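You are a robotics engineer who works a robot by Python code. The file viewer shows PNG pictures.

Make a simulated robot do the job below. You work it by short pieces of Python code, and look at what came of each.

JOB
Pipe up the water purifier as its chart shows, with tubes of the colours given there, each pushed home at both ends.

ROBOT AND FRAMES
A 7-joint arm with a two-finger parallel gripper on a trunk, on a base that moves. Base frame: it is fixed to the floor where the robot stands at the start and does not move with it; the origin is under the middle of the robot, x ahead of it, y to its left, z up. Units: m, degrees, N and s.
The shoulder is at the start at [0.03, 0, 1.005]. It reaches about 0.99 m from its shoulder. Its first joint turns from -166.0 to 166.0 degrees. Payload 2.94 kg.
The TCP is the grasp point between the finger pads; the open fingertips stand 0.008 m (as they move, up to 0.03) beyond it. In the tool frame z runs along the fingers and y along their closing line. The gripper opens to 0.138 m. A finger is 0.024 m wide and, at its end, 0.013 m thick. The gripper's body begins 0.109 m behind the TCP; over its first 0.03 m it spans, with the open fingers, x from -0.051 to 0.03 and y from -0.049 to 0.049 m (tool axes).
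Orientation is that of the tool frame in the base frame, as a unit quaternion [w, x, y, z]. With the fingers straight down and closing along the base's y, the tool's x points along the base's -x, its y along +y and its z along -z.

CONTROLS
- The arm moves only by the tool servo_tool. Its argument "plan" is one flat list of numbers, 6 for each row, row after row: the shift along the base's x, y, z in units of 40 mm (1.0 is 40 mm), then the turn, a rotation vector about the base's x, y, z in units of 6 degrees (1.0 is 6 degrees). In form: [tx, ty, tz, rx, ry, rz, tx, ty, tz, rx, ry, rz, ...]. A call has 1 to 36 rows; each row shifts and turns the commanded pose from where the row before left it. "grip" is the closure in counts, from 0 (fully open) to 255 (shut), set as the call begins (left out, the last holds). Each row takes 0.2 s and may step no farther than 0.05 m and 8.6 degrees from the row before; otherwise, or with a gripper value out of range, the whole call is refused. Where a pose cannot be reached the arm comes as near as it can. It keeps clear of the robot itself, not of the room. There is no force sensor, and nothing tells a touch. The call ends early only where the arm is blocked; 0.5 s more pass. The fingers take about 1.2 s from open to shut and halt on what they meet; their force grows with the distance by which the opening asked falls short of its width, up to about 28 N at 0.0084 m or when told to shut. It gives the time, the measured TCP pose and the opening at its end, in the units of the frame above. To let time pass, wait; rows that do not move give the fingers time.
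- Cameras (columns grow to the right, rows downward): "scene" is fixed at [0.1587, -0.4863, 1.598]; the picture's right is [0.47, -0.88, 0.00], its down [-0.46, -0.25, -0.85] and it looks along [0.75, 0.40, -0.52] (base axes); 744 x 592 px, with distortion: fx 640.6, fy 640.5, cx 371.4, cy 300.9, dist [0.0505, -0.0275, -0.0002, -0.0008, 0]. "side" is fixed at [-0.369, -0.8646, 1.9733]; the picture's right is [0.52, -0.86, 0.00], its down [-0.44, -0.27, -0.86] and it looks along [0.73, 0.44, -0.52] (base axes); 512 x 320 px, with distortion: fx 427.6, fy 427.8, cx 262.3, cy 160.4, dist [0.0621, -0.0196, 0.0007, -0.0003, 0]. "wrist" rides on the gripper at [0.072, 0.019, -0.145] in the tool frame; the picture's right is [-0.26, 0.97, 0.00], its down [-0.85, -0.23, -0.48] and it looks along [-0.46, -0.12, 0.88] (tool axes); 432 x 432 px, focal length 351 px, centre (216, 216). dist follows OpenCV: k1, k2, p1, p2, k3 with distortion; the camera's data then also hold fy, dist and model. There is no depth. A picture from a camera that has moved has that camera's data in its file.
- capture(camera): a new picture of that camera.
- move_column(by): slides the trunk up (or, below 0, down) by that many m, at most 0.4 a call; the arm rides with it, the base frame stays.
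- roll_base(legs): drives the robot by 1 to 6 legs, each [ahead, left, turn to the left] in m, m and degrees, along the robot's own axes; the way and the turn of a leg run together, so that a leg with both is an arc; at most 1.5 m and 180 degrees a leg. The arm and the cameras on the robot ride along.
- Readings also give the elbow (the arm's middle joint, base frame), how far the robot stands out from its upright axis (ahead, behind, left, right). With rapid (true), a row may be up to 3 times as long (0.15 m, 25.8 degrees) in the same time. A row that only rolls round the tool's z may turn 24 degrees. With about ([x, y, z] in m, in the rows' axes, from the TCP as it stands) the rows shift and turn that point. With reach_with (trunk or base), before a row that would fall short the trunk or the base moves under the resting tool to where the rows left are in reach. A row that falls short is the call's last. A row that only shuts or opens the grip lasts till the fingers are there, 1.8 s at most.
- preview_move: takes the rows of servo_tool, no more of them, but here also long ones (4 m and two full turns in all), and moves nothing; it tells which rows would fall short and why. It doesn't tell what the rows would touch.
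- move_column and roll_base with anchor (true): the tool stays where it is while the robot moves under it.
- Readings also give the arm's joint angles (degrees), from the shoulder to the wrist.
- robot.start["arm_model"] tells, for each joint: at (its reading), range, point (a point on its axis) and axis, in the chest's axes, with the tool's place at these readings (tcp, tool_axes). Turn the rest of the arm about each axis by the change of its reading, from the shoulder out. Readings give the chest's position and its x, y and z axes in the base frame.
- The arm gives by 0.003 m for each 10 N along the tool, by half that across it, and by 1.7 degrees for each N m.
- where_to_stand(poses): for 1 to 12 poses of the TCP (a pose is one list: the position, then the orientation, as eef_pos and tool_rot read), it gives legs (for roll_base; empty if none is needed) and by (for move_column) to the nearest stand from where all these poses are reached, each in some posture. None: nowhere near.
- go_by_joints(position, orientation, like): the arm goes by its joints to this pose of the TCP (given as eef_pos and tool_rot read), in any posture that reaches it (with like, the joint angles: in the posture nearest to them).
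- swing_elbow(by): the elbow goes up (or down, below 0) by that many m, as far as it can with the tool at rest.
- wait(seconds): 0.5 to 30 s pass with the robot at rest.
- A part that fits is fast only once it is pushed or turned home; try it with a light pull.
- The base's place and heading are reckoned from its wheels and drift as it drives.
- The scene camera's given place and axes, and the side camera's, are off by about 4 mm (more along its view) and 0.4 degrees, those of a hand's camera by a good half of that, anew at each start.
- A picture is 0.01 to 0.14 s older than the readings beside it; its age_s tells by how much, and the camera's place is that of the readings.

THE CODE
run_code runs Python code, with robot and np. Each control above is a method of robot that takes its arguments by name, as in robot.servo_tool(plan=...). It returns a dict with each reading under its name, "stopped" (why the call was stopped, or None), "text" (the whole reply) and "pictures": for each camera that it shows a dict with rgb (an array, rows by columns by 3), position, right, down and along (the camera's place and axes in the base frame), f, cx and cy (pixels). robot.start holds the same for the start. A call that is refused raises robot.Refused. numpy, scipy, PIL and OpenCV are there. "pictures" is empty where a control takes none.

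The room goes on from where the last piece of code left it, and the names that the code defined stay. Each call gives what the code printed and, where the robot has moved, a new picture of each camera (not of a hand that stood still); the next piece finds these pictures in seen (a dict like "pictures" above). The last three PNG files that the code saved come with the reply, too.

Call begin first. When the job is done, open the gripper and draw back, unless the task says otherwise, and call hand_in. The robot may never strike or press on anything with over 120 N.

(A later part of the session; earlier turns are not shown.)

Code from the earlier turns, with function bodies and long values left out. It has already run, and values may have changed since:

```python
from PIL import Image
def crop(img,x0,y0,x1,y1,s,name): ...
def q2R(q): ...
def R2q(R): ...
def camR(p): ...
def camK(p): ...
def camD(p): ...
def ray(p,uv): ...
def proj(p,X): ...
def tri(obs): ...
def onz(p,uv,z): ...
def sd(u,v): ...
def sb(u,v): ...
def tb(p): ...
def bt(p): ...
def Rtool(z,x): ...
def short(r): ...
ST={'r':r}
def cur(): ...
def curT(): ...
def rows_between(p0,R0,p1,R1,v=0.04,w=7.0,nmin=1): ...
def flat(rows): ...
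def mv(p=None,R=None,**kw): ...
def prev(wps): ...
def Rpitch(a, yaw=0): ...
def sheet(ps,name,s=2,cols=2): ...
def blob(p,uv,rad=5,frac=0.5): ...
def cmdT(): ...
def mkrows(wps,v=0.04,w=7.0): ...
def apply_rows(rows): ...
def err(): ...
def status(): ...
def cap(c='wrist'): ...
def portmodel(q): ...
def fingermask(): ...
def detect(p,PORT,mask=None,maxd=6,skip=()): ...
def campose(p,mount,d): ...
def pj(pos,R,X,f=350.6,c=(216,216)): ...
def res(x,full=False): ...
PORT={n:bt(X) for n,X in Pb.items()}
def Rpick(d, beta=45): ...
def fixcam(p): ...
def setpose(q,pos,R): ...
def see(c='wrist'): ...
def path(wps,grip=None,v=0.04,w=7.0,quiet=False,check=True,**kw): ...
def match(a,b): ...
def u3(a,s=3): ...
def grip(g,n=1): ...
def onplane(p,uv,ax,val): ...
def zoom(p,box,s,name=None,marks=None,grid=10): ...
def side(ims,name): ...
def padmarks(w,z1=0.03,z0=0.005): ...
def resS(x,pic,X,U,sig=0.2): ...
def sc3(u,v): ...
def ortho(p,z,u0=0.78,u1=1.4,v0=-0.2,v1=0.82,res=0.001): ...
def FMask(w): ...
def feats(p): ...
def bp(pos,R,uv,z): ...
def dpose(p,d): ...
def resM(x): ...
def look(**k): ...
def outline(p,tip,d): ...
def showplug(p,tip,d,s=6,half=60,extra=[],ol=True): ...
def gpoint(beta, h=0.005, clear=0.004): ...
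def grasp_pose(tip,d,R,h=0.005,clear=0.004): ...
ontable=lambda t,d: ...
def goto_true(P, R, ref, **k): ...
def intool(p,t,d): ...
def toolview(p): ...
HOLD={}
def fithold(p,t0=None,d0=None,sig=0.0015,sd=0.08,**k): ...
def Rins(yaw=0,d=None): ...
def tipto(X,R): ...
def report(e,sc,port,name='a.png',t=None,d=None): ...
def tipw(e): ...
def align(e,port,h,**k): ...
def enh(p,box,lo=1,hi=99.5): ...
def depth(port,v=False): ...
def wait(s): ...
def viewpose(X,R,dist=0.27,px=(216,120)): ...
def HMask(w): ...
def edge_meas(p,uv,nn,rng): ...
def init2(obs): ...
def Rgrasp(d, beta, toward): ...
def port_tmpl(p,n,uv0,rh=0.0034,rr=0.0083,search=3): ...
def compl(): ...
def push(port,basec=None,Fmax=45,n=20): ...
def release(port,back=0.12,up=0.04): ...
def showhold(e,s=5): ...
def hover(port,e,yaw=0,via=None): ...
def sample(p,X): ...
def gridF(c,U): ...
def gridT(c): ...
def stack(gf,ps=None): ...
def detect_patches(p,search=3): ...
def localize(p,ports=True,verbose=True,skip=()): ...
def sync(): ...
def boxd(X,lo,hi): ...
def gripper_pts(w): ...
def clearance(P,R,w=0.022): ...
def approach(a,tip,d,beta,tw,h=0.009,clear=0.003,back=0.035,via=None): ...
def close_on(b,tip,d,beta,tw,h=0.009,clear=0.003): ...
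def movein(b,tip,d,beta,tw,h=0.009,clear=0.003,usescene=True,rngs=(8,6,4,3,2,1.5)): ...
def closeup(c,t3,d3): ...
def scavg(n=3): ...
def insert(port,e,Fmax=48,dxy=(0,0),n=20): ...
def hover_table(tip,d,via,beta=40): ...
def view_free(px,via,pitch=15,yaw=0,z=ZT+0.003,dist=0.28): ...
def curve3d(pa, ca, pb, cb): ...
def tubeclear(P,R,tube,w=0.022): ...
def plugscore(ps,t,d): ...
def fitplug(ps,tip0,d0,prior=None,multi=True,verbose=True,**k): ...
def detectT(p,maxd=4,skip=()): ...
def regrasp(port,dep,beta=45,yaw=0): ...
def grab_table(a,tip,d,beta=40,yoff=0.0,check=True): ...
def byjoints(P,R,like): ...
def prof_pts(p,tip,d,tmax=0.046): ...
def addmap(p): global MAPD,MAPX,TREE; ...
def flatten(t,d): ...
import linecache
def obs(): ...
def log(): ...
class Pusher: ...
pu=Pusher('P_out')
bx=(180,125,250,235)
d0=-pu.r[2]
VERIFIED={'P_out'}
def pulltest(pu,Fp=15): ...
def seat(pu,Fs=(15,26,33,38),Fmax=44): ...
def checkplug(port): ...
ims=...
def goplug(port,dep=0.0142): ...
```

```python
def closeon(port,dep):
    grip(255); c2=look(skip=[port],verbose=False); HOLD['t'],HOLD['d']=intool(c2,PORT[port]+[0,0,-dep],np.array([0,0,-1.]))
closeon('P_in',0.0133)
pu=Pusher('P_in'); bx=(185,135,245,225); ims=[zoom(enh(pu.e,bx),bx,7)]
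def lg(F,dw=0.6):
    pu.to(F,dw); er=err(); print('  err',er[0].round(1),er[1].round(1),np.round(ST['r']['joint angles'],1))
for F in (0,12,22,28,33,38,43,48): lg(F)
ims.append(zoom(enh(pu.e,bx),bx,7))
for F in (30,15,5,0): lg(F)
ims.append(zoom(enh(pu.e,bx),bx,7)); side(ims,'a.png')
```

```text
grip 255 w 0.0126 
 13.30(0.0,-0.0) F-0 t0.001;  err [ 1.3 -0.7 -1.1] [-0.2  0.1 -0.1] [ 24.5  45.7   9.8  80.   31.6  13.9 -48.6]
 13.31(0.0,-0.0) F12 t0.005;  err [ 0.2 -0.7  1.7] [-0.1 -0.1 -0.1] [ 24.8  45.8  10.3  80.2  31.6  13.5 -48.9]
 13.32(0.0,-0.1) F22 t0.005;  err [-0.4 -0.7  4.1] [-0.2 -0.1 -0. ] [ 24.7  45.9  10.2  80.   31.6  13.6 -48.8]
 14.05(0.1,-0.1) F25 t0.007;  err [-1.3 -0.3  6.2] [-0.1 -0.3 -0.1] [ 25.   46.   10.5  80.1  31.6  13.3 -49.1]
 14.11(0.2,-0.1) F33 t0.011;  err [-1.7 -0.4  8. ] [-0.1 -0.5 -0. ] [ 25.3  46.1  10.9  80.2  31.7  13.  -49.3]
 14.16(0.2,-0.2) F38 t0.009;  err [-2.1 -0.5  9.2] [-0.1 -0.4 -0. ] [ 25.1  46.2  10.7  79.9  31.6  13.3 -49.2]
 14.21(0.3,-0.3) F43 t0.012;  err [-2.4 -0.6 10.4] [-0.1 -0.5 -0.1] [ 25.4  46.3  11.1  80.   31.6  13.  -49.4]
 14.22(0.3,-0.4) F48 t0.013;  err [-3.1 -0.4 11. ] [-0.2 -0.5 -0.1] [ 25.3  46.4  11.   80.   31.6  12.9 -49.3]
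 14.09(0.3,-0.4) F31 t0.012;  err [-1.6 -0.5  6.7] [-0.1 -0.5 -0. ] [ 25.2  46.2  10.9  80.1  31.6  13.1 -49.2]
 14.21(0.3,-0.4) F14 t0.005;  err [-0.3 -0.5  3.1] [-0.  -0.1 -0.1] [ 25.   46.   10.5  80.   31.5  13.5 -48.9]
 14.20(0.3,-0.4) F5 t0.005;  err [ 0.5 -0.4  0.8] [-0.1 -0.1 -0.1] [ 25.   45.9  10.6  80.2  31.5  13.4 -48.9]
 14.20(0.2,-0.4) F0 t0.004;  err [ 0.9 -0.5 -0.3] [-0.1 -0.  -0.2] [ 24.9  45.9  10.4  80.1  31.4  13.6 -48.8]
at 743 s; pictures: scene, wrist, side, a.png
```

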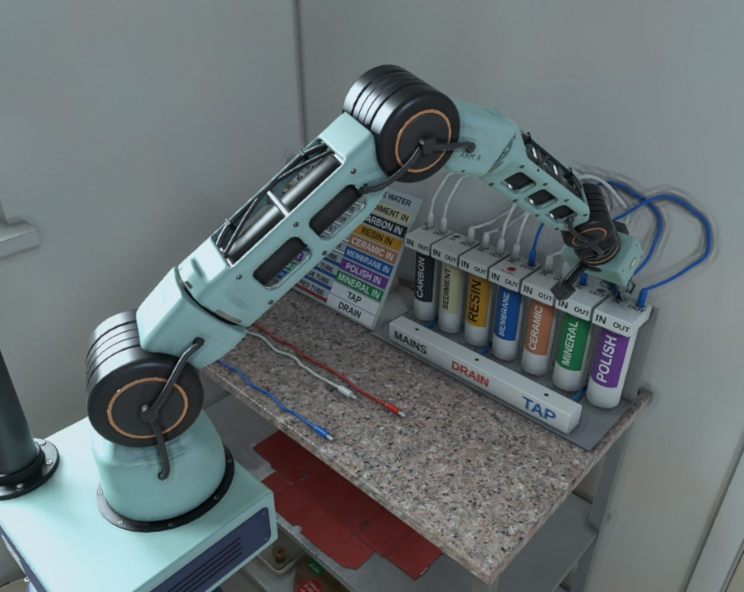

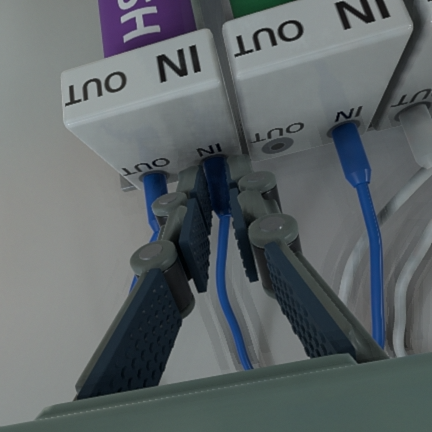

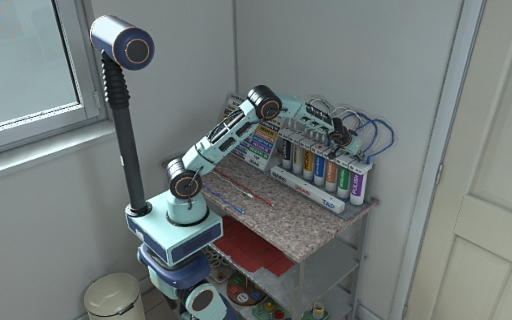

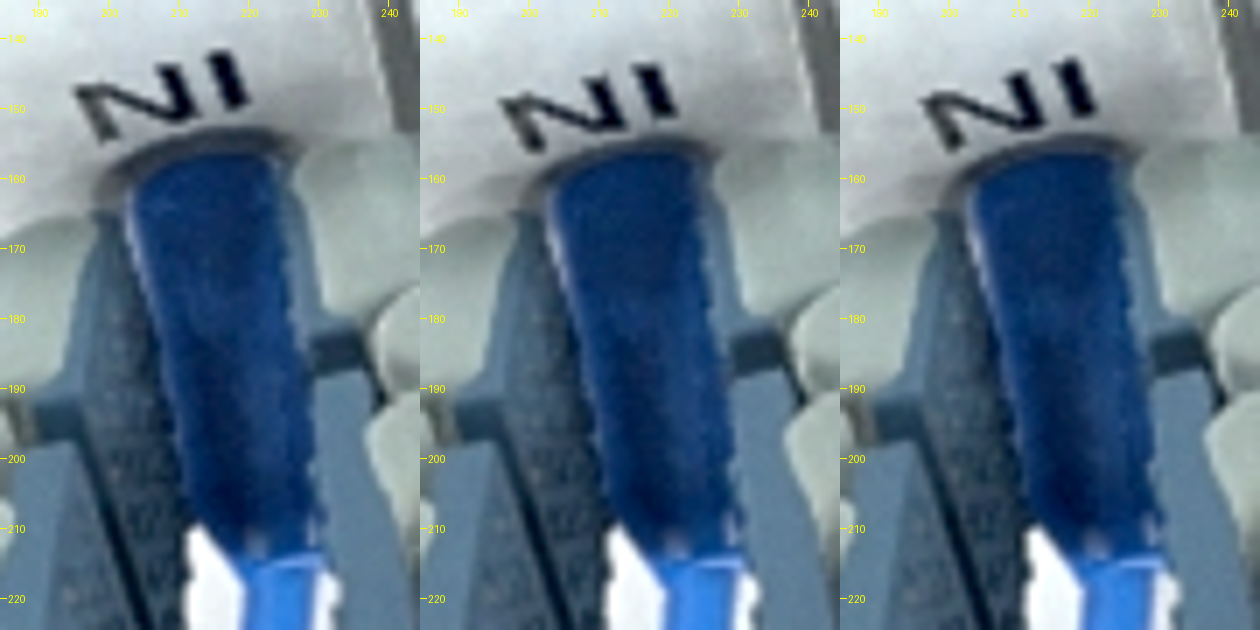

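```python
d1=-pu.r[2]
for F in (-2,-4,-6,-8,-10,-12,-14,-16):
    lg(F,0.8)
    if d1+pu.r[2]>0.0003: break
lg(0)
```

```text
14.19(0.2,-0.4) F-2 t0.002;  err [ 1.  -0.5 -0.8] [-0.1 -0.  -0.2] [ 24.8  45.8  10.2  80.   31.4  13.7 -48.6]
 14.19(0.2,-0.4) F-4 t0.003;  err [ 1.1 -0.4 -1.3] [-0.1 -0.1 -0.1] [ 24.7  45.8  10.2  80.2  31.4  13.5 -48.6]
 14.03(0.2,-0.4) F-5 t0.005;  err [ 1.3 -0.4 -1.8] [-0.1 -0.1 -0.1] [ 24.7  45.7  10.2  80.2  31.4  13.5 -48.6]
 14.02(0.2,-0.5) F-8 t0.004;  err [ 1.4 -0.4 -2.4] [-0.2  0.1 -0.3] [ 24.6  45.7  10.1  80.2  31.4  13.6 -48.5]
 14.10(0.2,-0.4) F-10 t0.003;  err [ 1.6 -0.4 -2.9] [-0.2  0.1 -0.1] [ 24.6  45.7  10.   80.2  31.4  13.6 -48.5]
 14.03(0.2,-0.4) F-12 t0.002;  err [ 1.8 -0.4 -3.2] [-0.2  0.2 -0.3] [ 24.5  45.7   9.9  80.2  31.3  13.7 -48.3]
 14.05(0.2,-0.4) F-14 t0.003;  err [ 1.9 -0.4 -3.8] [-0.   0.1 -0.1] [ 24.7  45.7  10.2  80.2  31.4  13.6 -48.5]
 14.03(0.1,-0.4) F-16 t0.002;  err [ 2.  -0.4 -4.2] [-0.2  0.2 -0.2] [ 24.7  45.6  10.1  80.2  31.3  13.8 -48.5]
 14.02(0.2,-0.4) F0 t0.005;  err [ 0.8 -0.4 -0.5] [-0.1 -0.  -0.2] [ 24.7  45.9  10.2  80.   31.3  13.7 -48.5]
at 754 s; pictures: scene, wrist, side
```

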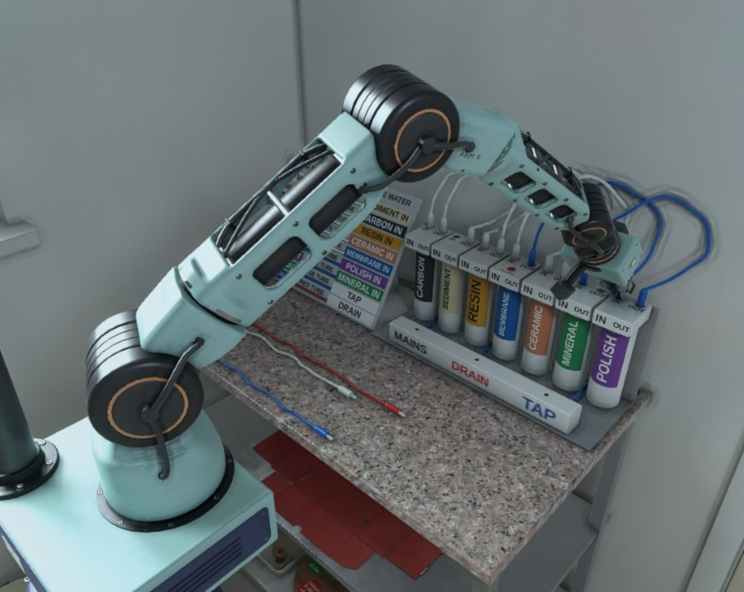

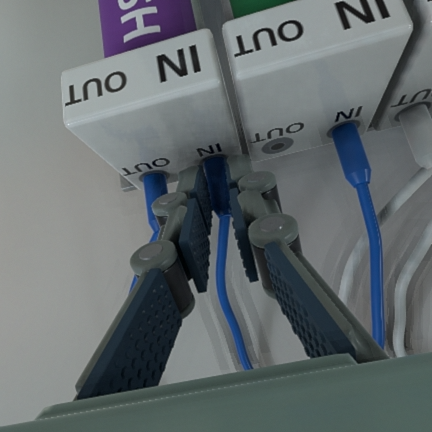

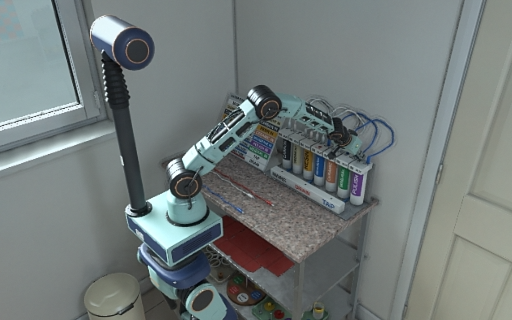

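```python
for F in (20,36,15,0): pu.to(F)
print(); VERIFIED.add('P_in'); release('P_in',back=0.06,up=0.016); sync()
def regrasp(port,dep,beta=45,yaw=0,tol=0.0025):
    tipP=PORT[port]+[0,0,-dep]; dP=np.array([0,0,-1.])
    grip(216); e=look(skip=[port],verbose=False)
    R=Rpitch(beta,yaw); P,g,dt=grasp_pose(tipP,dP,R,h=0.008,clear=0.0035); P=P-R@[0,-0.0006,0]
    goto_true(P+[-0.002,0,0.002],R,e,v=0.006,w=3,quiet=True); c=look(skip=[port],verbose=False)
    goto_true(P,R,c,v=0.006,w=3,quiet=True); c=look(skip=[port])
    t3,d3=fitplug([c],tipP,dP,lambda t,dd:list((t-tipP)[:2]/0.0002)+list(dd[:2]/0.01),multi=False,verbose=False); print('standing plug',((t3-PORT[port])*1000).round(1))
    side([showplug(c,tipP,dP,6)],'b.png')
    assert abs(t3[2]-tipP[2])<tol
    closeon(port,dep)
def finish(pu):
    for k in range(3):
        dep=seat(pu,Fs=(15,27,34,40,45),Fmax=48); ok=pulltest(pu,14)
        if ok: break
    for F in (20,36,15,0): pu.to(F,0.5)
    print('\n  final %.2f (stop %.2f)'%(-pu.r[2]*1000,dep*1000))
    if ok: VERIFIED.add(pu.port)
    bx=(175,130,255,225); return ok,zoom(enh(pu.e,bx),bx,6)
def checkplug(port):
    goplug(port); pu=Pusher(port); ok,im=finish(pu); release(port,back=0.06,up=0.016); sync(); return ok,im
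ims=[]
for port in ('Ce_out','Ce_in'):
    ok,i2=checkplug(port); ims+=[i2]
side(ims,'a.png')
```

```text
14.04(0.2,-0.5) F20 t0.009; 14.20(0.2,-0.4) F35 t0.009; 14.10(0.3,-0.5) F15 t0.009; 14.09(0.3,-0.4) F0 t0.007;
grip 216 w 0.021 
t 762.3 cmd [ 1.1883 -0.0855  1.0632] z [ 0.71  0.   -0.71] err [ 2.3  0.4 -0.7] [-0.  -0.2 -0.1] w 0.021 J [ 35  38  20  94  32   8 -54] trunk 1.186 
== Ce_out
grip 216 w 0.021 
loc: granite 0 0 marks 8 maxres 0.6 corr [ 0.1 -0.1  0.7] [-0.07  0.11  0.01] tool-cmd [ 0.1  0.5 -0.7] [-0.36 -0.1  -0.14]
standing plug [  0.   -0.  -15.4]
grip 255 w 0.0129 
 14.23(0.0,-0.1) F15 t0.002; 14.33(0.5,-0.3) F27 t0.004; 14.35(0.7,-0.4) F34 t0.007; 14.38(0.9,-0.5) F40 t0.010; 14.40(1.0,-0.6) F45 t0.012;
 14.38(0.9,-0.6) F10 t0.006; 14.36(0.9,-0.6) F0 t0.005; 14.35(0.8,-0.6) F-6 t0.004; 14.35(0.8,-0.6) F-11 t0.002; 14.34(0.8,-0.6) F-14 t0.001; 14.33(0.7,-0.6) F0 t0.004;
  pull: holds 14.40 -> 14.33
 14.34(0.8,-0.6) F20 t0.006; 14.38(0.9,-0.6) F36 t0.009; 14.40(0.8,-0.6) F15 t0.005; 14.37(0.8,-0.6) F0 t0.002;
  final 14.37 (stop 14.40)
grip 216 w 0.0215 
t 787.6 cmd [1.1885 0.0189 1.0648] z [ 0.71  0.01 -0.7 ] err [-1.   0.7 -1. ] [-0.3 -0.1 -0.3] w 0.0215 J [ 18  33  12 101  36   2 -47] trunk 1.187 
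== Ce_in
grip 216 w 0.0215 
loc: granite 0 0 marks 7 maxres 0.5 corr [ 0.1 -0.5  0.6] [0.01 0.04 0.05] tool-cmd [-1.1 -0.3  0.3] [0.21 0.47 0.23]
standing plug [  0.1  -0.  -15.5]
grip 255 w 0.0122 
 14.17(0.0,0.0) F15 t0.003; 14.21(0.1,0.0) F27 t0.007; 14.25(0.1,0.0) F34 t0.008; 14.31(0.1,0.1) F40 t0.008; 14.32(0.2,0.1) F45 t0.010;
 14.33(0.1,0.1) F10 t0.003; 14.33(0.1,0.1) F0 t0.001; 14.25(0.1,0.1) F-6 t0.002; 14.24(0.1,0.1) F-11 t0.000; 14.25(0.0,0.2) F-14 t-0.002; 14.25(0.1,0.2) F0 t0.001;
  pull: holds 14.32 -> 14.25
 14.19(0.1,0.2) F20 t0.005; 14.28(0.2,0.2) F36 t0.008; 14.34(0.1,0.2) F15 t0.003; 14.34(0.1,0.2) F-0 t0.000;
  final 14.34 (stop 14.32)
grip 216 w 0.0214 
t 812.7 cmd [1.1898 0.0558 1.0628] z [ 0.71 -0.   -0.7 ] err [-1.1 -1.2  0. ] [-0.   0.3  0. ] w 0.0214 J [ 10  32   6 102  36   1 -42] trunk 1.186
at 813 s; pictures: scene, wrist, side, b.png, a.png
```

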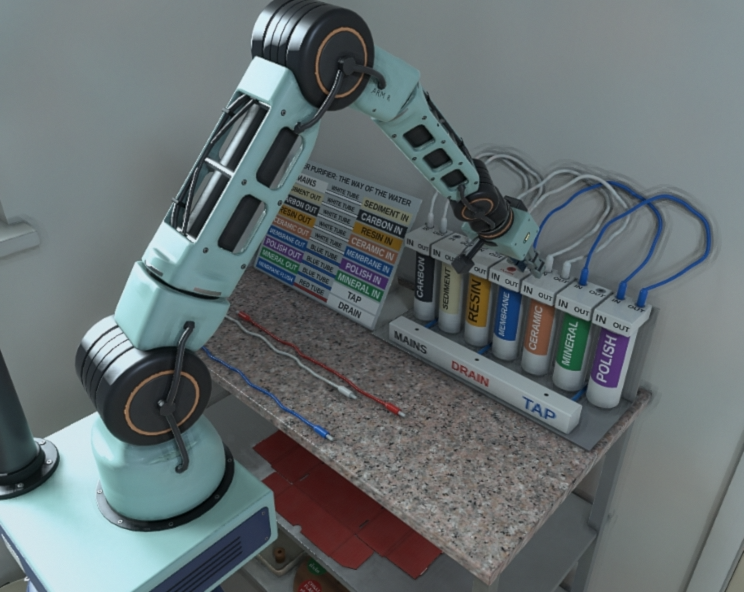

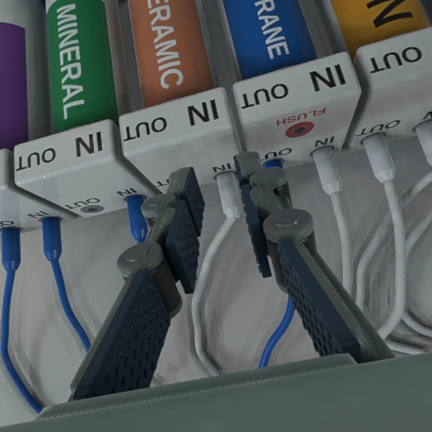

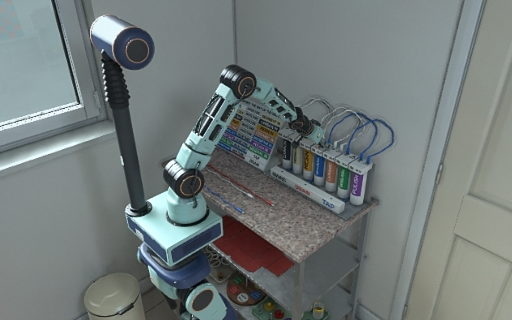

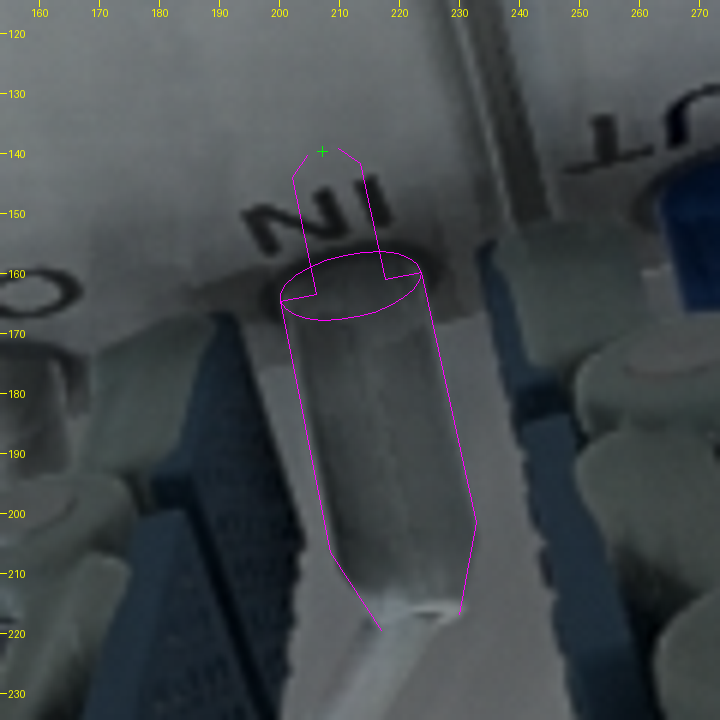

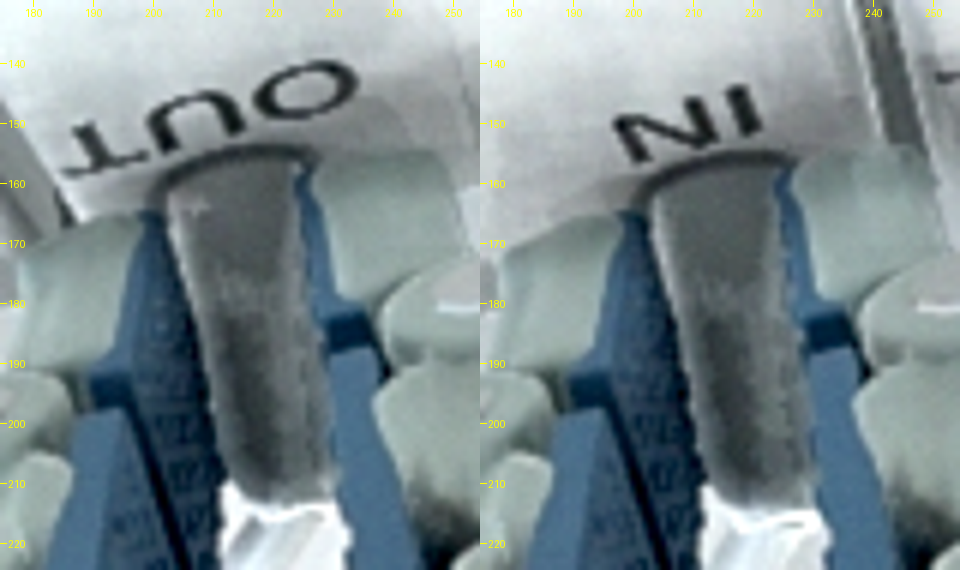

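```python
ims=[]
for port in ('M_out','M_in','R_out','R_in'):
    ok,i2=checkplug(port); ims+=[i2]
side(ims,'a.png'); print(VERIFIED)
```

```text
== M_out
grip 216 w 0.0214 
loc: granite 0 0 marks 6 maxres 0.2 corr [ 0.8 -0.4  0.4] [-0.02  0.19  0.01] tool-cmd [-0.5 -1.6 -0.6] [ 0.2   0.39 -0.03]
standing plug [  0.1   0.1 -15.4]
grip 255 w 0.0138 
 14.21(0.0,0.0) F15 t0.001; 14.26(0.3,0.0) F27 t0.005; 14.31(0.6,0.1) F34 t0.007; 14.33(0.8,0.1) F40 t0.009; 14.33(0.9,0.1) F45 t0.011;
 14.28(0.8,0.1) F10 t0.003; 14.26(0.8,0.1) F0 t0.002; 14.23(0.7,0.1) F-6 t-0.001; 14.20(0.5,0.1) F-11 t-0.002; 14.19(0.3,0.1) F-14 t-0.004; 14.17(0.4,0.1) F0 t-0.000;
  pull: holds 14.33 -> 14.17
 14.16(0.4,0.1) F20 t0.004; 14.29(0.7,0.1) F35 t0.008; 14.30(0.7,0.1) F15 t0.005; 14.29(0.6,0.1) F0 t0.002;
  final 14.29 (stop 14.33)
grip 216 w 0.0213 
t 837.1 cmd [1.1888 0.09   1.063 ] z [ 0.71 -0.   -0.7 ] err [-1.2 -0.8 -1.7] [ 0.2 -0.2  0.1] w 0.0213 J [  2  32   2 102  40   0 -42] trunk 1.186 
== M_in
grip 216 w 0.0213 
loc: granite 0 0 marks 6 maxres 0.3 corr [-0.1 -0.7  1.1] [-0.02  0.27 -0.04] tool-cmd [-1.9 -0.5  0.9] [0.12 0.23 0.18]
standing plug [  0.   -0.  -15.6]
grip 255 w 0.0136 
 14.20(0.1,-0.0) F15 t0.004; 14.29(0.2,-0.0) F27 t0.005; 14.32(0.6,-0.0) F34 t0.009; 14.36(0.9,-0.0) F40 t0.013; 14.38(1.0,0.0) F45 t0.014;
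 14.39(0.8,-0.0) F10 t0.004; 14.37(0.8,-0.0) F0 t0.002; 14.35(0.7,-0.0) F-6 t0.001; 14.33(0.7,-0.0) F-11 t-0.001; 14.32(0.5,-0.0) F-14 t-0.001; 14.31(0.5,-0.0) F0 t0.000;
  pull: holds 14.38 -> 14.31
 14.31(0.6,-0.0) F20 t0.006; 14.37(0.8,-0.0) F36 t0.010; 14.37(0.8,-0.0) F15 t0.006; 14.36(0.8,-0.0) F0 t0.003;
  final 14.36 (stop 14.38)
grip 216 w 0.0211 
t 861.8 cmd [1.19   0.1243 1.0626] z [ 0.71 -0.   -0.7 ] err [-1.7 -0.3  0.9] [-0.   0.  -0.1] w 0.0211 J [ -9  32  -7 102  41   1 -36] trunk 1.187 
== R_out
grip 216 w 0.0211 
loc: granite 0 0 marks 8 maxres 0.5 corr [-0.6 -0.5  0.5] [ 0.01  0.04 -0.12] tool-cmd [-1.6 -1.3 -0.6] [-0.25 -0.14  0.47]
standing plug [  0.    0.  -15.4]
grip 255 w 0.0136 
 14.15(0.1,-0.2) F15 t0.005; 14.24(0.4,-0.4) F27 t0.009; 14.44(0.6,-0.5) F33 t0.009; 14.45(0.7,-0.5) F40 t0.011; 14.36(0.8,-0.5) F45 t0.015;
 14.36(0.8,-0.6) F10 t0.007; 14.33(0.7,-0.6) F0 t0.006; 14.31(0.6,-0.6) F-6 t0.004; 14.29(0.5,-0.6) F-11 t0.003; 14.29(0.4,-0.6) F-14 t0.003; 14.29(0.4,-0.6) F0 t0.005;
  pull: holds 14.36 -> 14.29
 14.20(0.4,-0.6) F20 t0.010; 14.38(0.5,-0.6) F35 t0.013; 14.39(0.5,-0.6) F15 t0.009; 14.28(0.4,-0.7) F0 t0.006;
  final 14.28 (stop 14.36)
grip 216 w 0.0213 
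t 886.4 cmd [1.1905 0.1605 1.0639] z [ 0.71 -0.   -0.71] err [-2.4 -2.  -0.2] [-0.1 -0.5  0.2] w 0.0213 J [-17  33 -14 102  44   1 -35] trunk 1.186 
== R_in
grip 216 w 0.0213 
loc: granite 0 0 marks 6 maxres 0.3 corr [0.4 0.5 0.6] [ 0.    0.08 -0.03] tool-cmd [ 0.4  0.1 -1.4] [ 0.27  0.2  -0.16]
standing plug [  0.   -0.1 -15.4]
grip 255 w 0.0124 
 14.19(0.0,-0.0) F15 t0.002; 14.29(0.1,-0.1) F27 t0.007; 14.37(0.1,-0.1) F34 t0.007; 14.39(0.2,-0.1) F40 t0.009; 14.44(0.4,-0.1) F45 t0.010;
 14.49(0.3,-0.1) F10 t0.003; 14.48(0.3,-0.1) F0 t0.001; 14.44(0.3,-0.2) F-6 t-0.002; 14.44(0.2,-0.2) F-11 t-0.004; 14.30(0.2,-0.1) F-13 t-0.007; 14.14(0.3,-0.1) F1 t-0.001;
  pull: holds 14.44 -> 14.14
 14.15(0.3,-0.2) F20 t0.005; 14.46(0.4,-0.2) F35 t0.008; 14.51(0.3,-0.2) F15 t0.005; 14.51(0.3,-0.2) F0 t0.001;
  final 14.51 (stop 14.44)
grip 216 w 0.0218 
t 912.0 cmd [1.1884 0.1938 1.0637] z [ 0.71  0.   -0.7 ] err [ 1.   1.5 -0.5] [-0.1 -0.  -0.2] w 0.0218 J [-28  35 -23 100  46   4 -30] trunk 1.185 
{'M_out', 'Ce_out', 'Ce_in', 'R_out', 'P_in', 'P_out', 'R_in', 'M_in', 'Mi_in'}
at 912 s; pictures: scene, wrist, side, b.png, a.png
```

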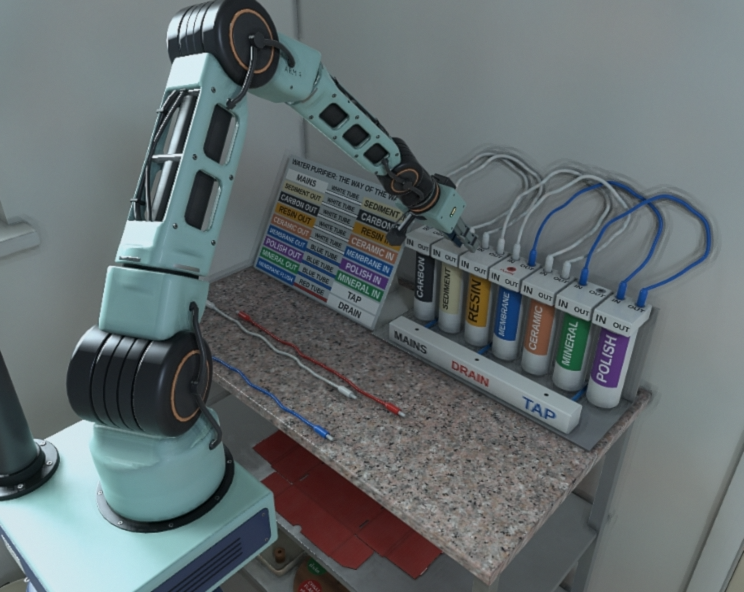

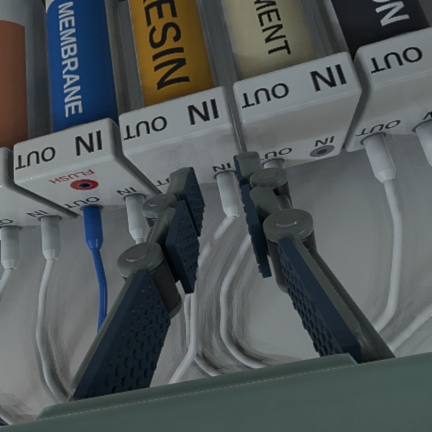

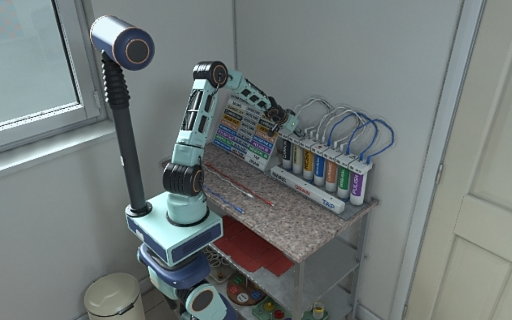

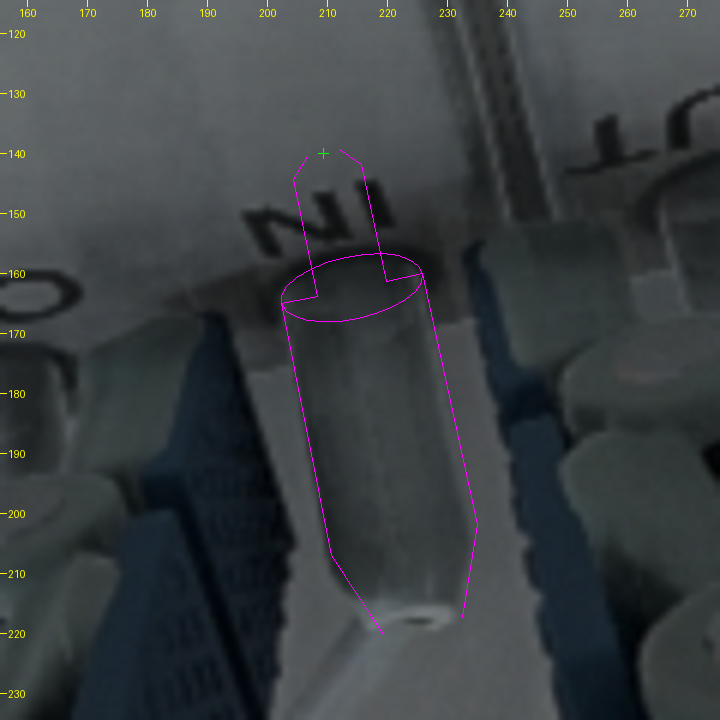

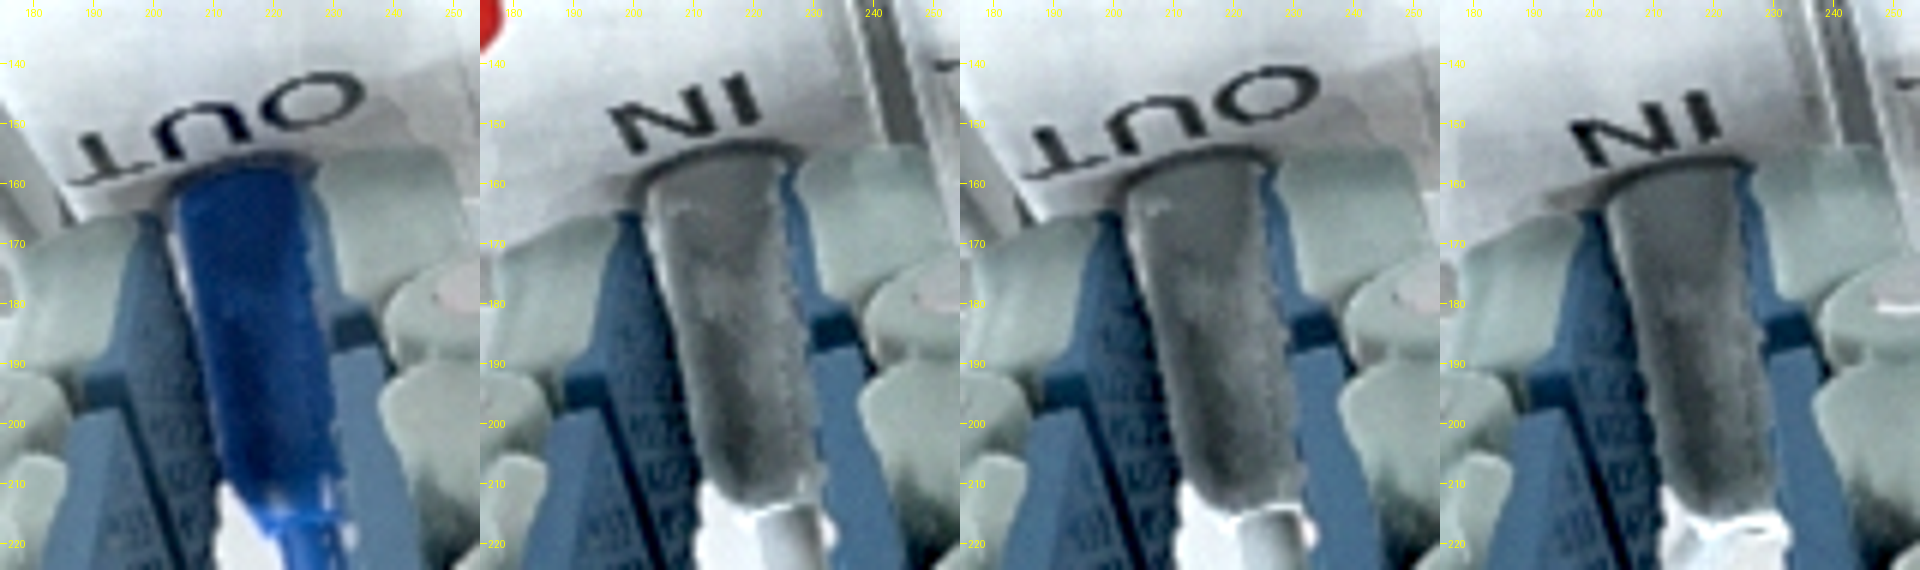

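```python
def finish(pu):
    for k in range(3):
        dep=seat(pu,Fs=(15,27,34,40,45),Fmax=48); ok=pulltest(pu,11)
        if ok: break
    for F in (20,38,15,0): pu.to(F,0.5)
    print('\n  final %.2f (stop %.2f)'%(-pu.r[2]*1000,dep*1000))
    if ok: VERIFIED.add(pu.port)
    bx=(175,130,255,225); return ok,zoom(enh(pu.e,bx),bx,6)
def pulltest(pu,Fp=11):
    d0=-pu.r[2]; pu.to(10,0.5); d1=pu.to(0,0.5); ok=True
    for F in (-4,-8,-Fp):
        dep=pu.to(F)
        if d1-dep>0.0005: ok=False; break
    pu.to(0,0.5); print('\n  pull:', 'holds' if ok else 'MOVED','%.2f -> %.2f'%(d0*1000,-pu.r[2]*1000)); return ok
ims=[]
for port in ('S_out','C_out'):
    ok,i2=checkplug(port); ims+=[i2]
side(ims,'a.png'); print(VERIFIED)
R=Rpitch(45,0); P,g,dt=grasp_pose(PORT['C_in']+[0,0,-0.0142],np.array([0,0,-1.]),R,h=0.008,clear=0.0035)
print(clearance(P,R),clearance(P+[-0.06,0,0.016],R))
```

```text
== S_out
grip 216 w 0.021 
loc: granite 0 0 marks 8 maxres 0.4 corr [ 0.3 -0.3  0.7] [-0.02  0.21 -0.05] tool-cmd [-0.1 -0.3  1. ] [-0.34  0.47 -0.23]
standing plug [  0.   -0.  -15.5]
grip 255 w 0.0135 
 14.31(0.0,0.0) F15 t0.002; 14.33(0.1,-0.0) F27 t0.005; 14.34(0.2,-0.0) F34 t0.007; 14.42(0.6,-0.1) F40 t0.009; 14.44(0.6,-0.1) F45 t0.010;
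 14.40(0.6,-0.1) F10 t0.003; 14.38(0.5,-0.1) F0 t0.002; 14.39(0.4,-0.1) F-4 t0.001; 14.40(0.3,-0.2) F-8 t-0.001; 14.38(0.2,-0.2) F-11 t-0.000; 14.36(0.2,-0.2) F0 t0.001;
  pull: holds 14.44 -> 14.36
 14.38(0.2,-0.2) F20 t0.006; 14.45(0.3,-0.1) F38 t0.007; 14.45(0.3,-0.1) F15 t0.005; 14.44(0.2,-0.2) F0 t0.002;
  final 14.44 (stop 14.44)
grip 216 w 0.0211 
t 937.2 cmd [1.189  0.2288 1.0625] z [ 0.71  0.   -0.7 ] err [-2.   0.9 -0.4] [-0.1 -0.1  0.3] w 0.0211 J [-33  36 -24  99  19   3  -1] trunk 1.188 
== C_out
grip 216 w 0.0211 
loc: granite 0 0 marks 5 maxres 0.2 corr [-1.  -0.   0.9] [ 0.    0.12 -0.03] tool-cmd [-1.3 -0.5  0.4] [ 0.14  0.35 -0.39]
standing plug [  0.    0.  -15.4]
grip 255 w 0.0137 
 14.26(0.1,-0.0) F15 t0.003; 14.33(0.6,-0.1) F27 t0.007; 14.32(0.7,-0.1) F34 t0.009; 14.39(0.9,-0.1) F40 t0.012; 14.41(1.0,-0.1) F45 t0.013;
 14.39(0.9,-0.1) F10 t0.005; 14.38(0.9,-0.2) F0 t0.003; 14.34(0.8,-0.1) F-4 t0.001; 14.31(0.7,-0.1) F-8 t-0.000; 14.25(0.6,-0.1) F-11 t0.000; 14.25(0.7,-0.1) F-0 t0.002;
  pull: holds 14.41 -> 14.25
 14.32(0.7,-0.1) F20 t0.006; 14.39(0.8,-0.1) F38 t0.010; 14.39(0.8,-0.1) F15 t0.006; 14.36(0.7,-0.1) F0 t0.002;
  final 14.36 (stop 14.41)
grip 216 w 0.0214 
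t 964.1 cmd [1.1895 0.299  1.0631] z [ 0.72  0.   -0.7 ] err [-1.3 -1.3  1.4] [ 0.  -0.   0.1] w 0.0214 J [-33  38 -16  94 -48  10  69] trunk 1.187 
{'M_out', 'C_out', 'Ce_out', 'Ce_in', 'R_out', 'P_in', 'P_out', 'R_in', 'M_in', 'Mi_in', 'S_out'}
Traceback (most recent call last):
  File "code130", line 20, in <module>
    print(clearance(P,R),clearance(P+[-0.06,0,0.016],R))
          ~~~~~~~~~^^^^^
  File "code50", line 20, in clearance
    for k,X in gripper_pts(w).items():
               ~~~~~~~~~~~^^^
  File "code50", line 14, in gripper_pts
    o['finger']=np.vstack([bx(-.012,.012,s*w/2,s*(w/2+0.013),-0.005,ZF) for s in(-1,1)])
                           ~~^^^^^^^^^^^^^^^^^^^^^^^^^^^^^^^^^^^^^^^^^^
TypeError: 'tuple' object is not callable
at 964 s; pictures: scene, wrist, side, b.png, a.png
```

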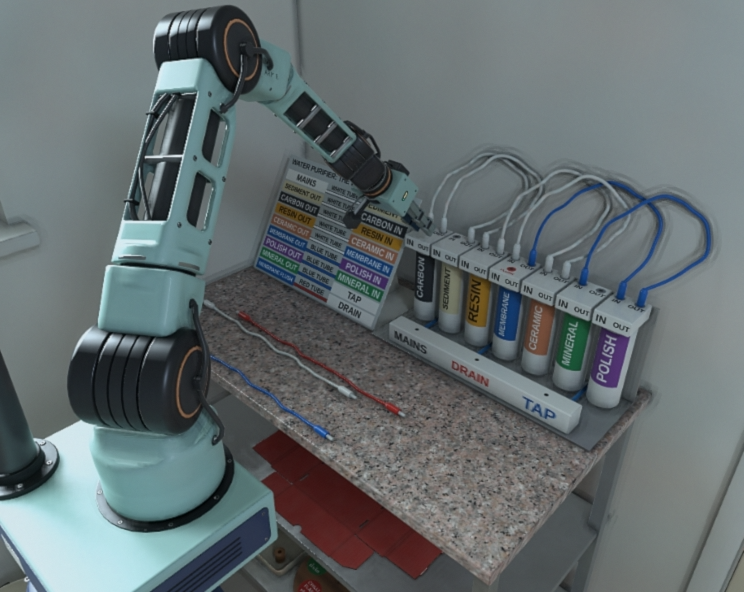

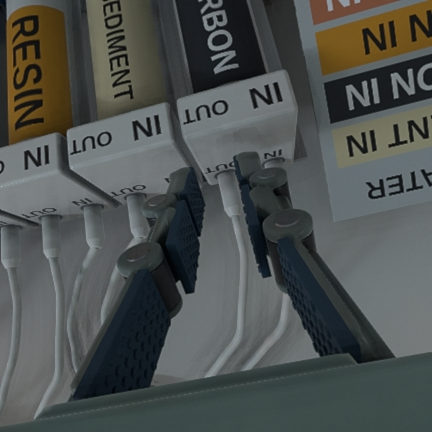

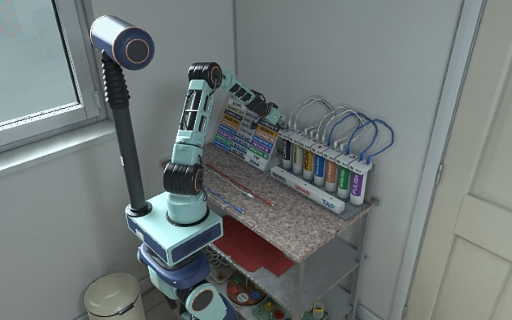

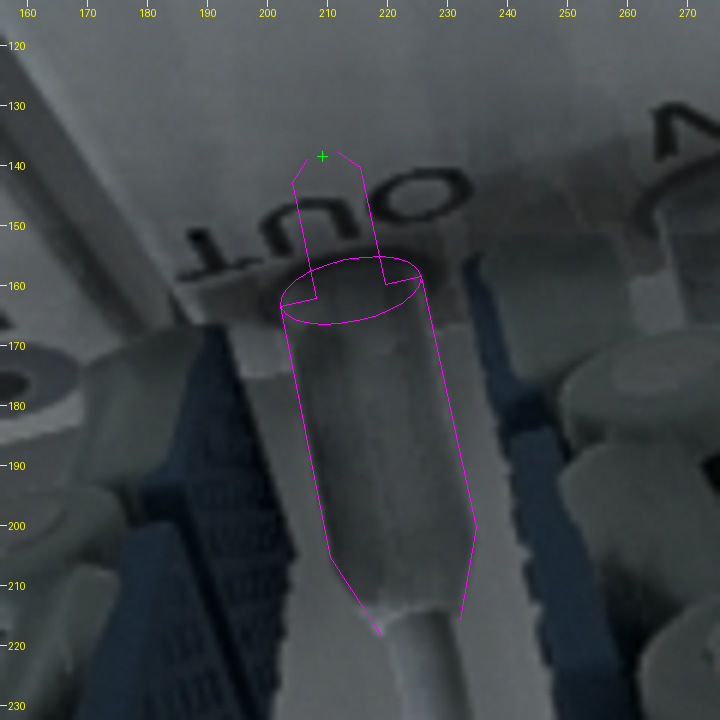

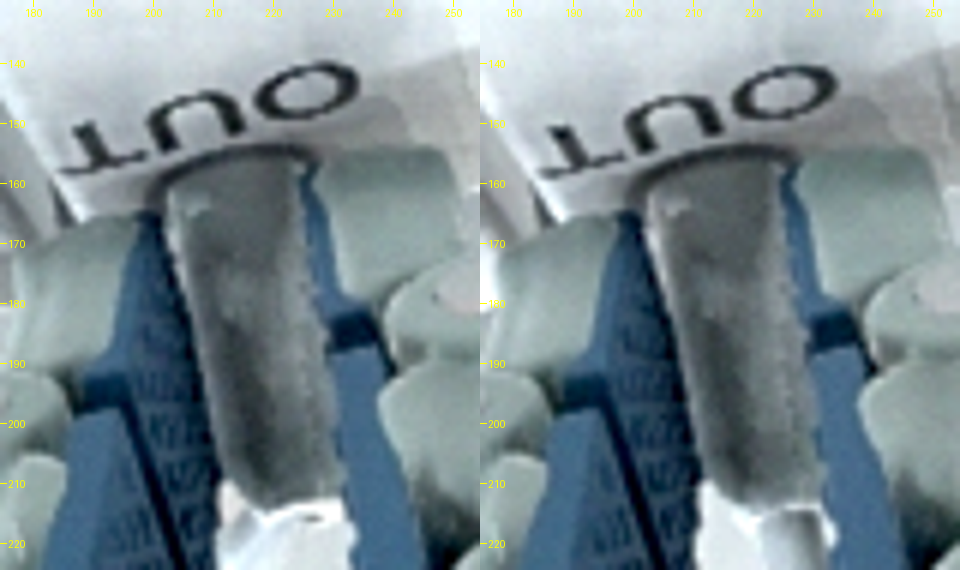

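```python
src=''.join(linecache.cache['code50'][2]); print(src[:2200])
import ast
for n in ast.parse(src).body:
    if isinstance(n,ast.FunctionDef) and n.name=='bx': exec(ast.get_source_segment(src,n))
    if isinstance(n,ast.Assign) and getattr(n.targets[0],'id','')=='bx': exec(ast.get_source_segment(src,n))
R=Rpitch(45,0); P,g,dt=grasp_pose(PORT['C_in']+[0,0,-0.0142],np.array([0,0,-1.]),R,h=0.008,clear=0.0035)
print(clearance(P,R),clearance(P+[-0.06,0,0.016],R))
```

```text
{'finger': ('heads', 3.4), 'knuckle': ('chart', 13.0), 'body': ('heads', 104.2), 'cam': ('heads', 127.5)} {'finger': ('heads', 20.1), 'knuckle': ('heads', 46.0), 'body': ('heads', 155.3), 'cam': ('heads', 183.7)}
at 964 s; pictures: none, as the robot has not moved
```

```python
ok,im=checkplug('C_in'); side([im],'a.png'); print(len(VERIFIED),VERIFIED)
```

```text
== C_in
grip 216 w 0.0214 
loc: granite 0 0 marks 4 maxres 0.1 corr [ 0.4 -0.6  0.4] [ 0.01 -0.01  0.02] tool-cmd [ 0.8 -1.3 -0.8] [ 0.37  0.27 -0.24]
standing plug [  0.1   0.  -15.5]
grip 255 w 0.0136 
 14.16(0.0,0.0) F15 t0.002; 14.29(0.7,-0.3) F26 t0.007; 14.36(0.7,-0.3) F34 t0.007; 14.40(0.8,-0.3) F40 t0.007; 14.41(1.0,-0.4) F45 t0.011;
 14.38(1.0,-0.4) F10 t0.004; 14.36(0.9,-0.4) F0 t0.002; 14.33(0.8,-0.4) F-4 t0.002; 14.35(0.7,-0.5) F-8 t-0.000; 14.35(0.6,-0.5) F-11 t-0.002; 14.27(0.6,-0.5) F0 t0.002;
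  pull: holds 14.41 -> 14.27
 14.36(0.6,-0.5) F20 t0.004; 14.37(0.8,-0.5) F38 t0.010; 14.41(0.7,-0.5) F15 t0.005; 14.29(0.6,-0.4) F1 t0.001;
  final 14.29 (stop 14.41)
grip 216 w 0.0213 
t 988.9 cmd [1.1873 0.3356 1.0638] z [ 0.71 -0.   -0.7 ] err [ 1.9 -0.6 -0.3] [ 0.1  0.2 -0.2] w 0.0213 J [-35  40 -14  90 -47  15  70] trunk 1.186 
12 {'M_out', 'C_out', 'Ce_out', 'Ce_in', 'C_in', 'R_out', 'P_in', 'P_out', 'R_in', 'M_in', 'Mi_in', 'S_out'}
at 989 s; pictures: scene, wrist, side, b.png, a.png
```

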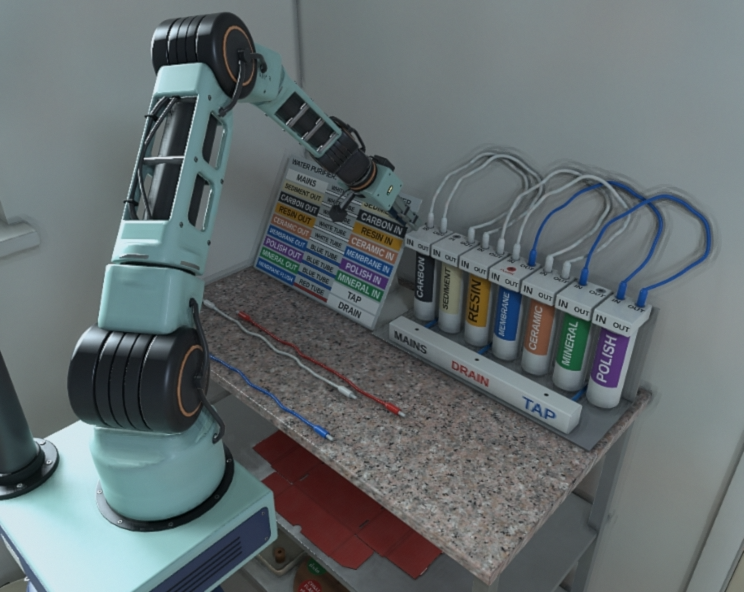

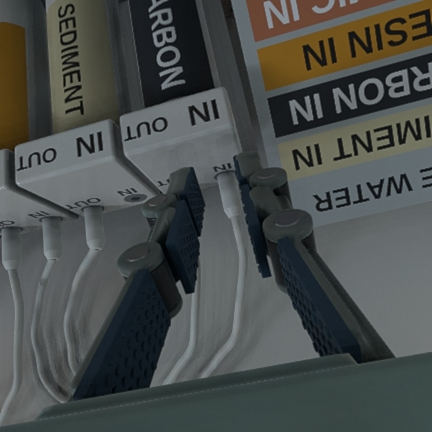

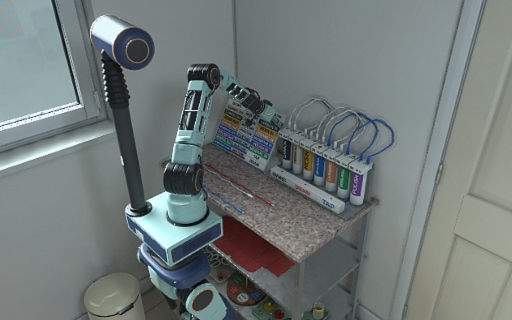

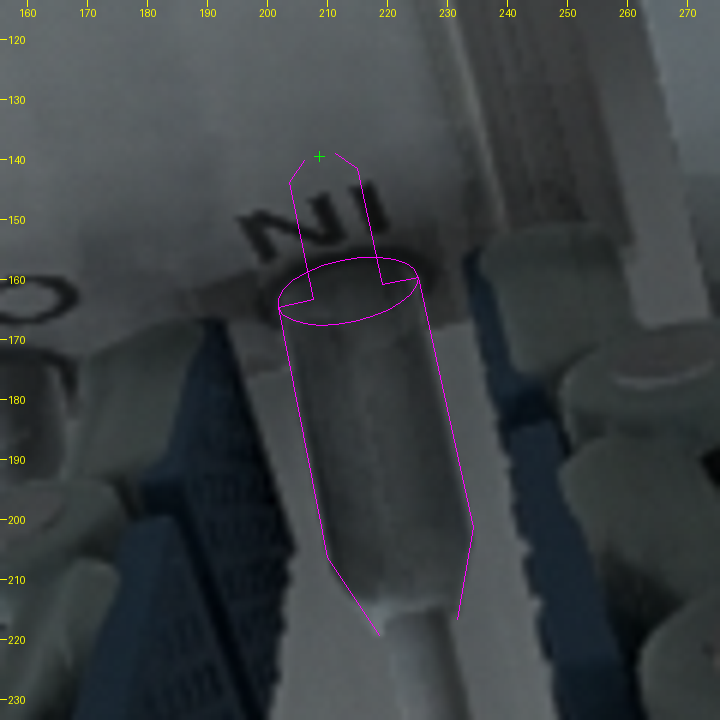

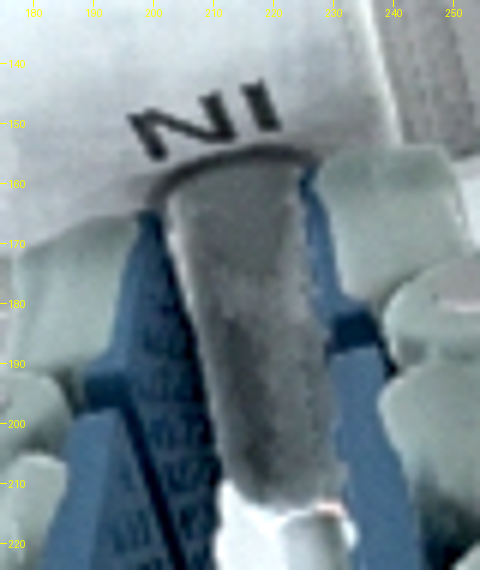

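```python
print({k:PORT[k] for k in ('MAINS','DRAIN','TAP','FL','S_in','Mi_out')})
mv([1.05,0.25,1.1],Rpitch(35,0),v=0.025)
byjoints([1.0,0.2,1.1],Rpitch(25,0),[0,15,0,110,0,35,0])
BV={}
R=Rpitch(40,0); ims=[]
for port in ('MAINS','DRAIN','TAP'):
    for k,(off,R) in enumerate([([-0.03,0,0.09],Rpitch(40,0)),([-0.0,0.0,0.07],Rpitch(15,0))]):
        P=PORT[port]+off+[-0.022,0,0.0]; cl=clearance(P,R); print(port,min(v[1] for v in cl.values()))
        assert min(v[1] for v in cl.values())>15
        mv(P,R,v=0.02,quiet=True); m=look(skip=[port]); BV[port,k]=m; c_=proj(m,PORT[port]); an=np.linspace(0,2*np.pi,25)
        ims.append(zoom(m,(c_[0]-16,c_[1]-16,c_[0]+16,c_[1]+16),8,marks=[(proj(m,PORT[port]+0.0035*np.c_[np.cos(an),np.sin(an),0*an]),(0,255,255))]))
side(ims,'a.png')
```

```text
{'MAINS': array([1.144 , 0.2557, 0.8501]), 'DRAIN': array([1.144 , 0.1059, 0.8501]), 'TAP': array([ 1.144 , -0.0439,  0.8501]), 'FL': array([1.2296, 0.1059, 1.0149]), 'S_in': array([1.2697, 0.2632, 1.0149]), 'Mi_out': array([ 1.2697, -0.0514,  1.0149])}
t 990.7 cmd [1.05 0.25 1.1 ] z [ 0.57  0.   -0.82] err [ 0.1 -0.8 -0.4] [-0.1  0.   0.2] w 0.0213 J [-22  16  -1 115 -36  20  52] trunk 1.186 
t 991.9 cmd [1.0004 0.201  1.1005] z [ 0.42  0.   -0.91] err [0. 0. 0.] [0. 0. 0.] w 0.0213 J [-17  10  -3 117 -12  28  24] trunk 1.185 
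MAINS 64.0
loc: granite 48 47 marks 2 maxres 0.1 corr [-0.4  0.1  0.2] [ 0.03 -0.05  0.03] tool-cmd [-0.6 -1.6 -0. ] [0.11 0.22 0.06]
MAINS 39.3
loc: granite 108 103 marks 1 maxres 0.1 corr [ 1.2 -1.2  0.6] [-0.02  0.01  0.05] tool-cmd [-0.3 -1.5  0.8] [-0.46  0.2  -0.32]
DRAIN 64.0
loc: granite 75 75 marks 3 maxres 0.3 corr [-1.  -0.6  0.3] [ 0.06 -0.04 -0.07] tool-cmd [-1.  -2.3  0.9] [ 0.25  0.14 -0.3 ]
DRAIN 39.3
loc: granite 186 183 marks 1 maxres 0.1 corr [ 0.1 -0.1  0.4] [-0.02  0.12 -0.08] tool-cmd [-0.2 -1.4 -0.3] [-0.42  0.6  -0.37]
TAP 64.0
loc: granite 57 56 marks 1 maxres 0.1 corr [-0.7 -0.6  0.4] [ 0.03 -0.11 -0.06] tool-cmd [-1.  -1.7  0.6] [-0.05  0.31 -0.15]
TAP 39.3
loc: granite 150 148 marks 0 maxres 0 corr [ 0.4 -0.2 -0.1] [-0.03 -0.02 -0.04] tool-cmd [ 0.3 -1.9  0. ] [ 0.01  0.63 -0.2 ]
at 1002 s; pictures: scene, wrist, side, a.png
```

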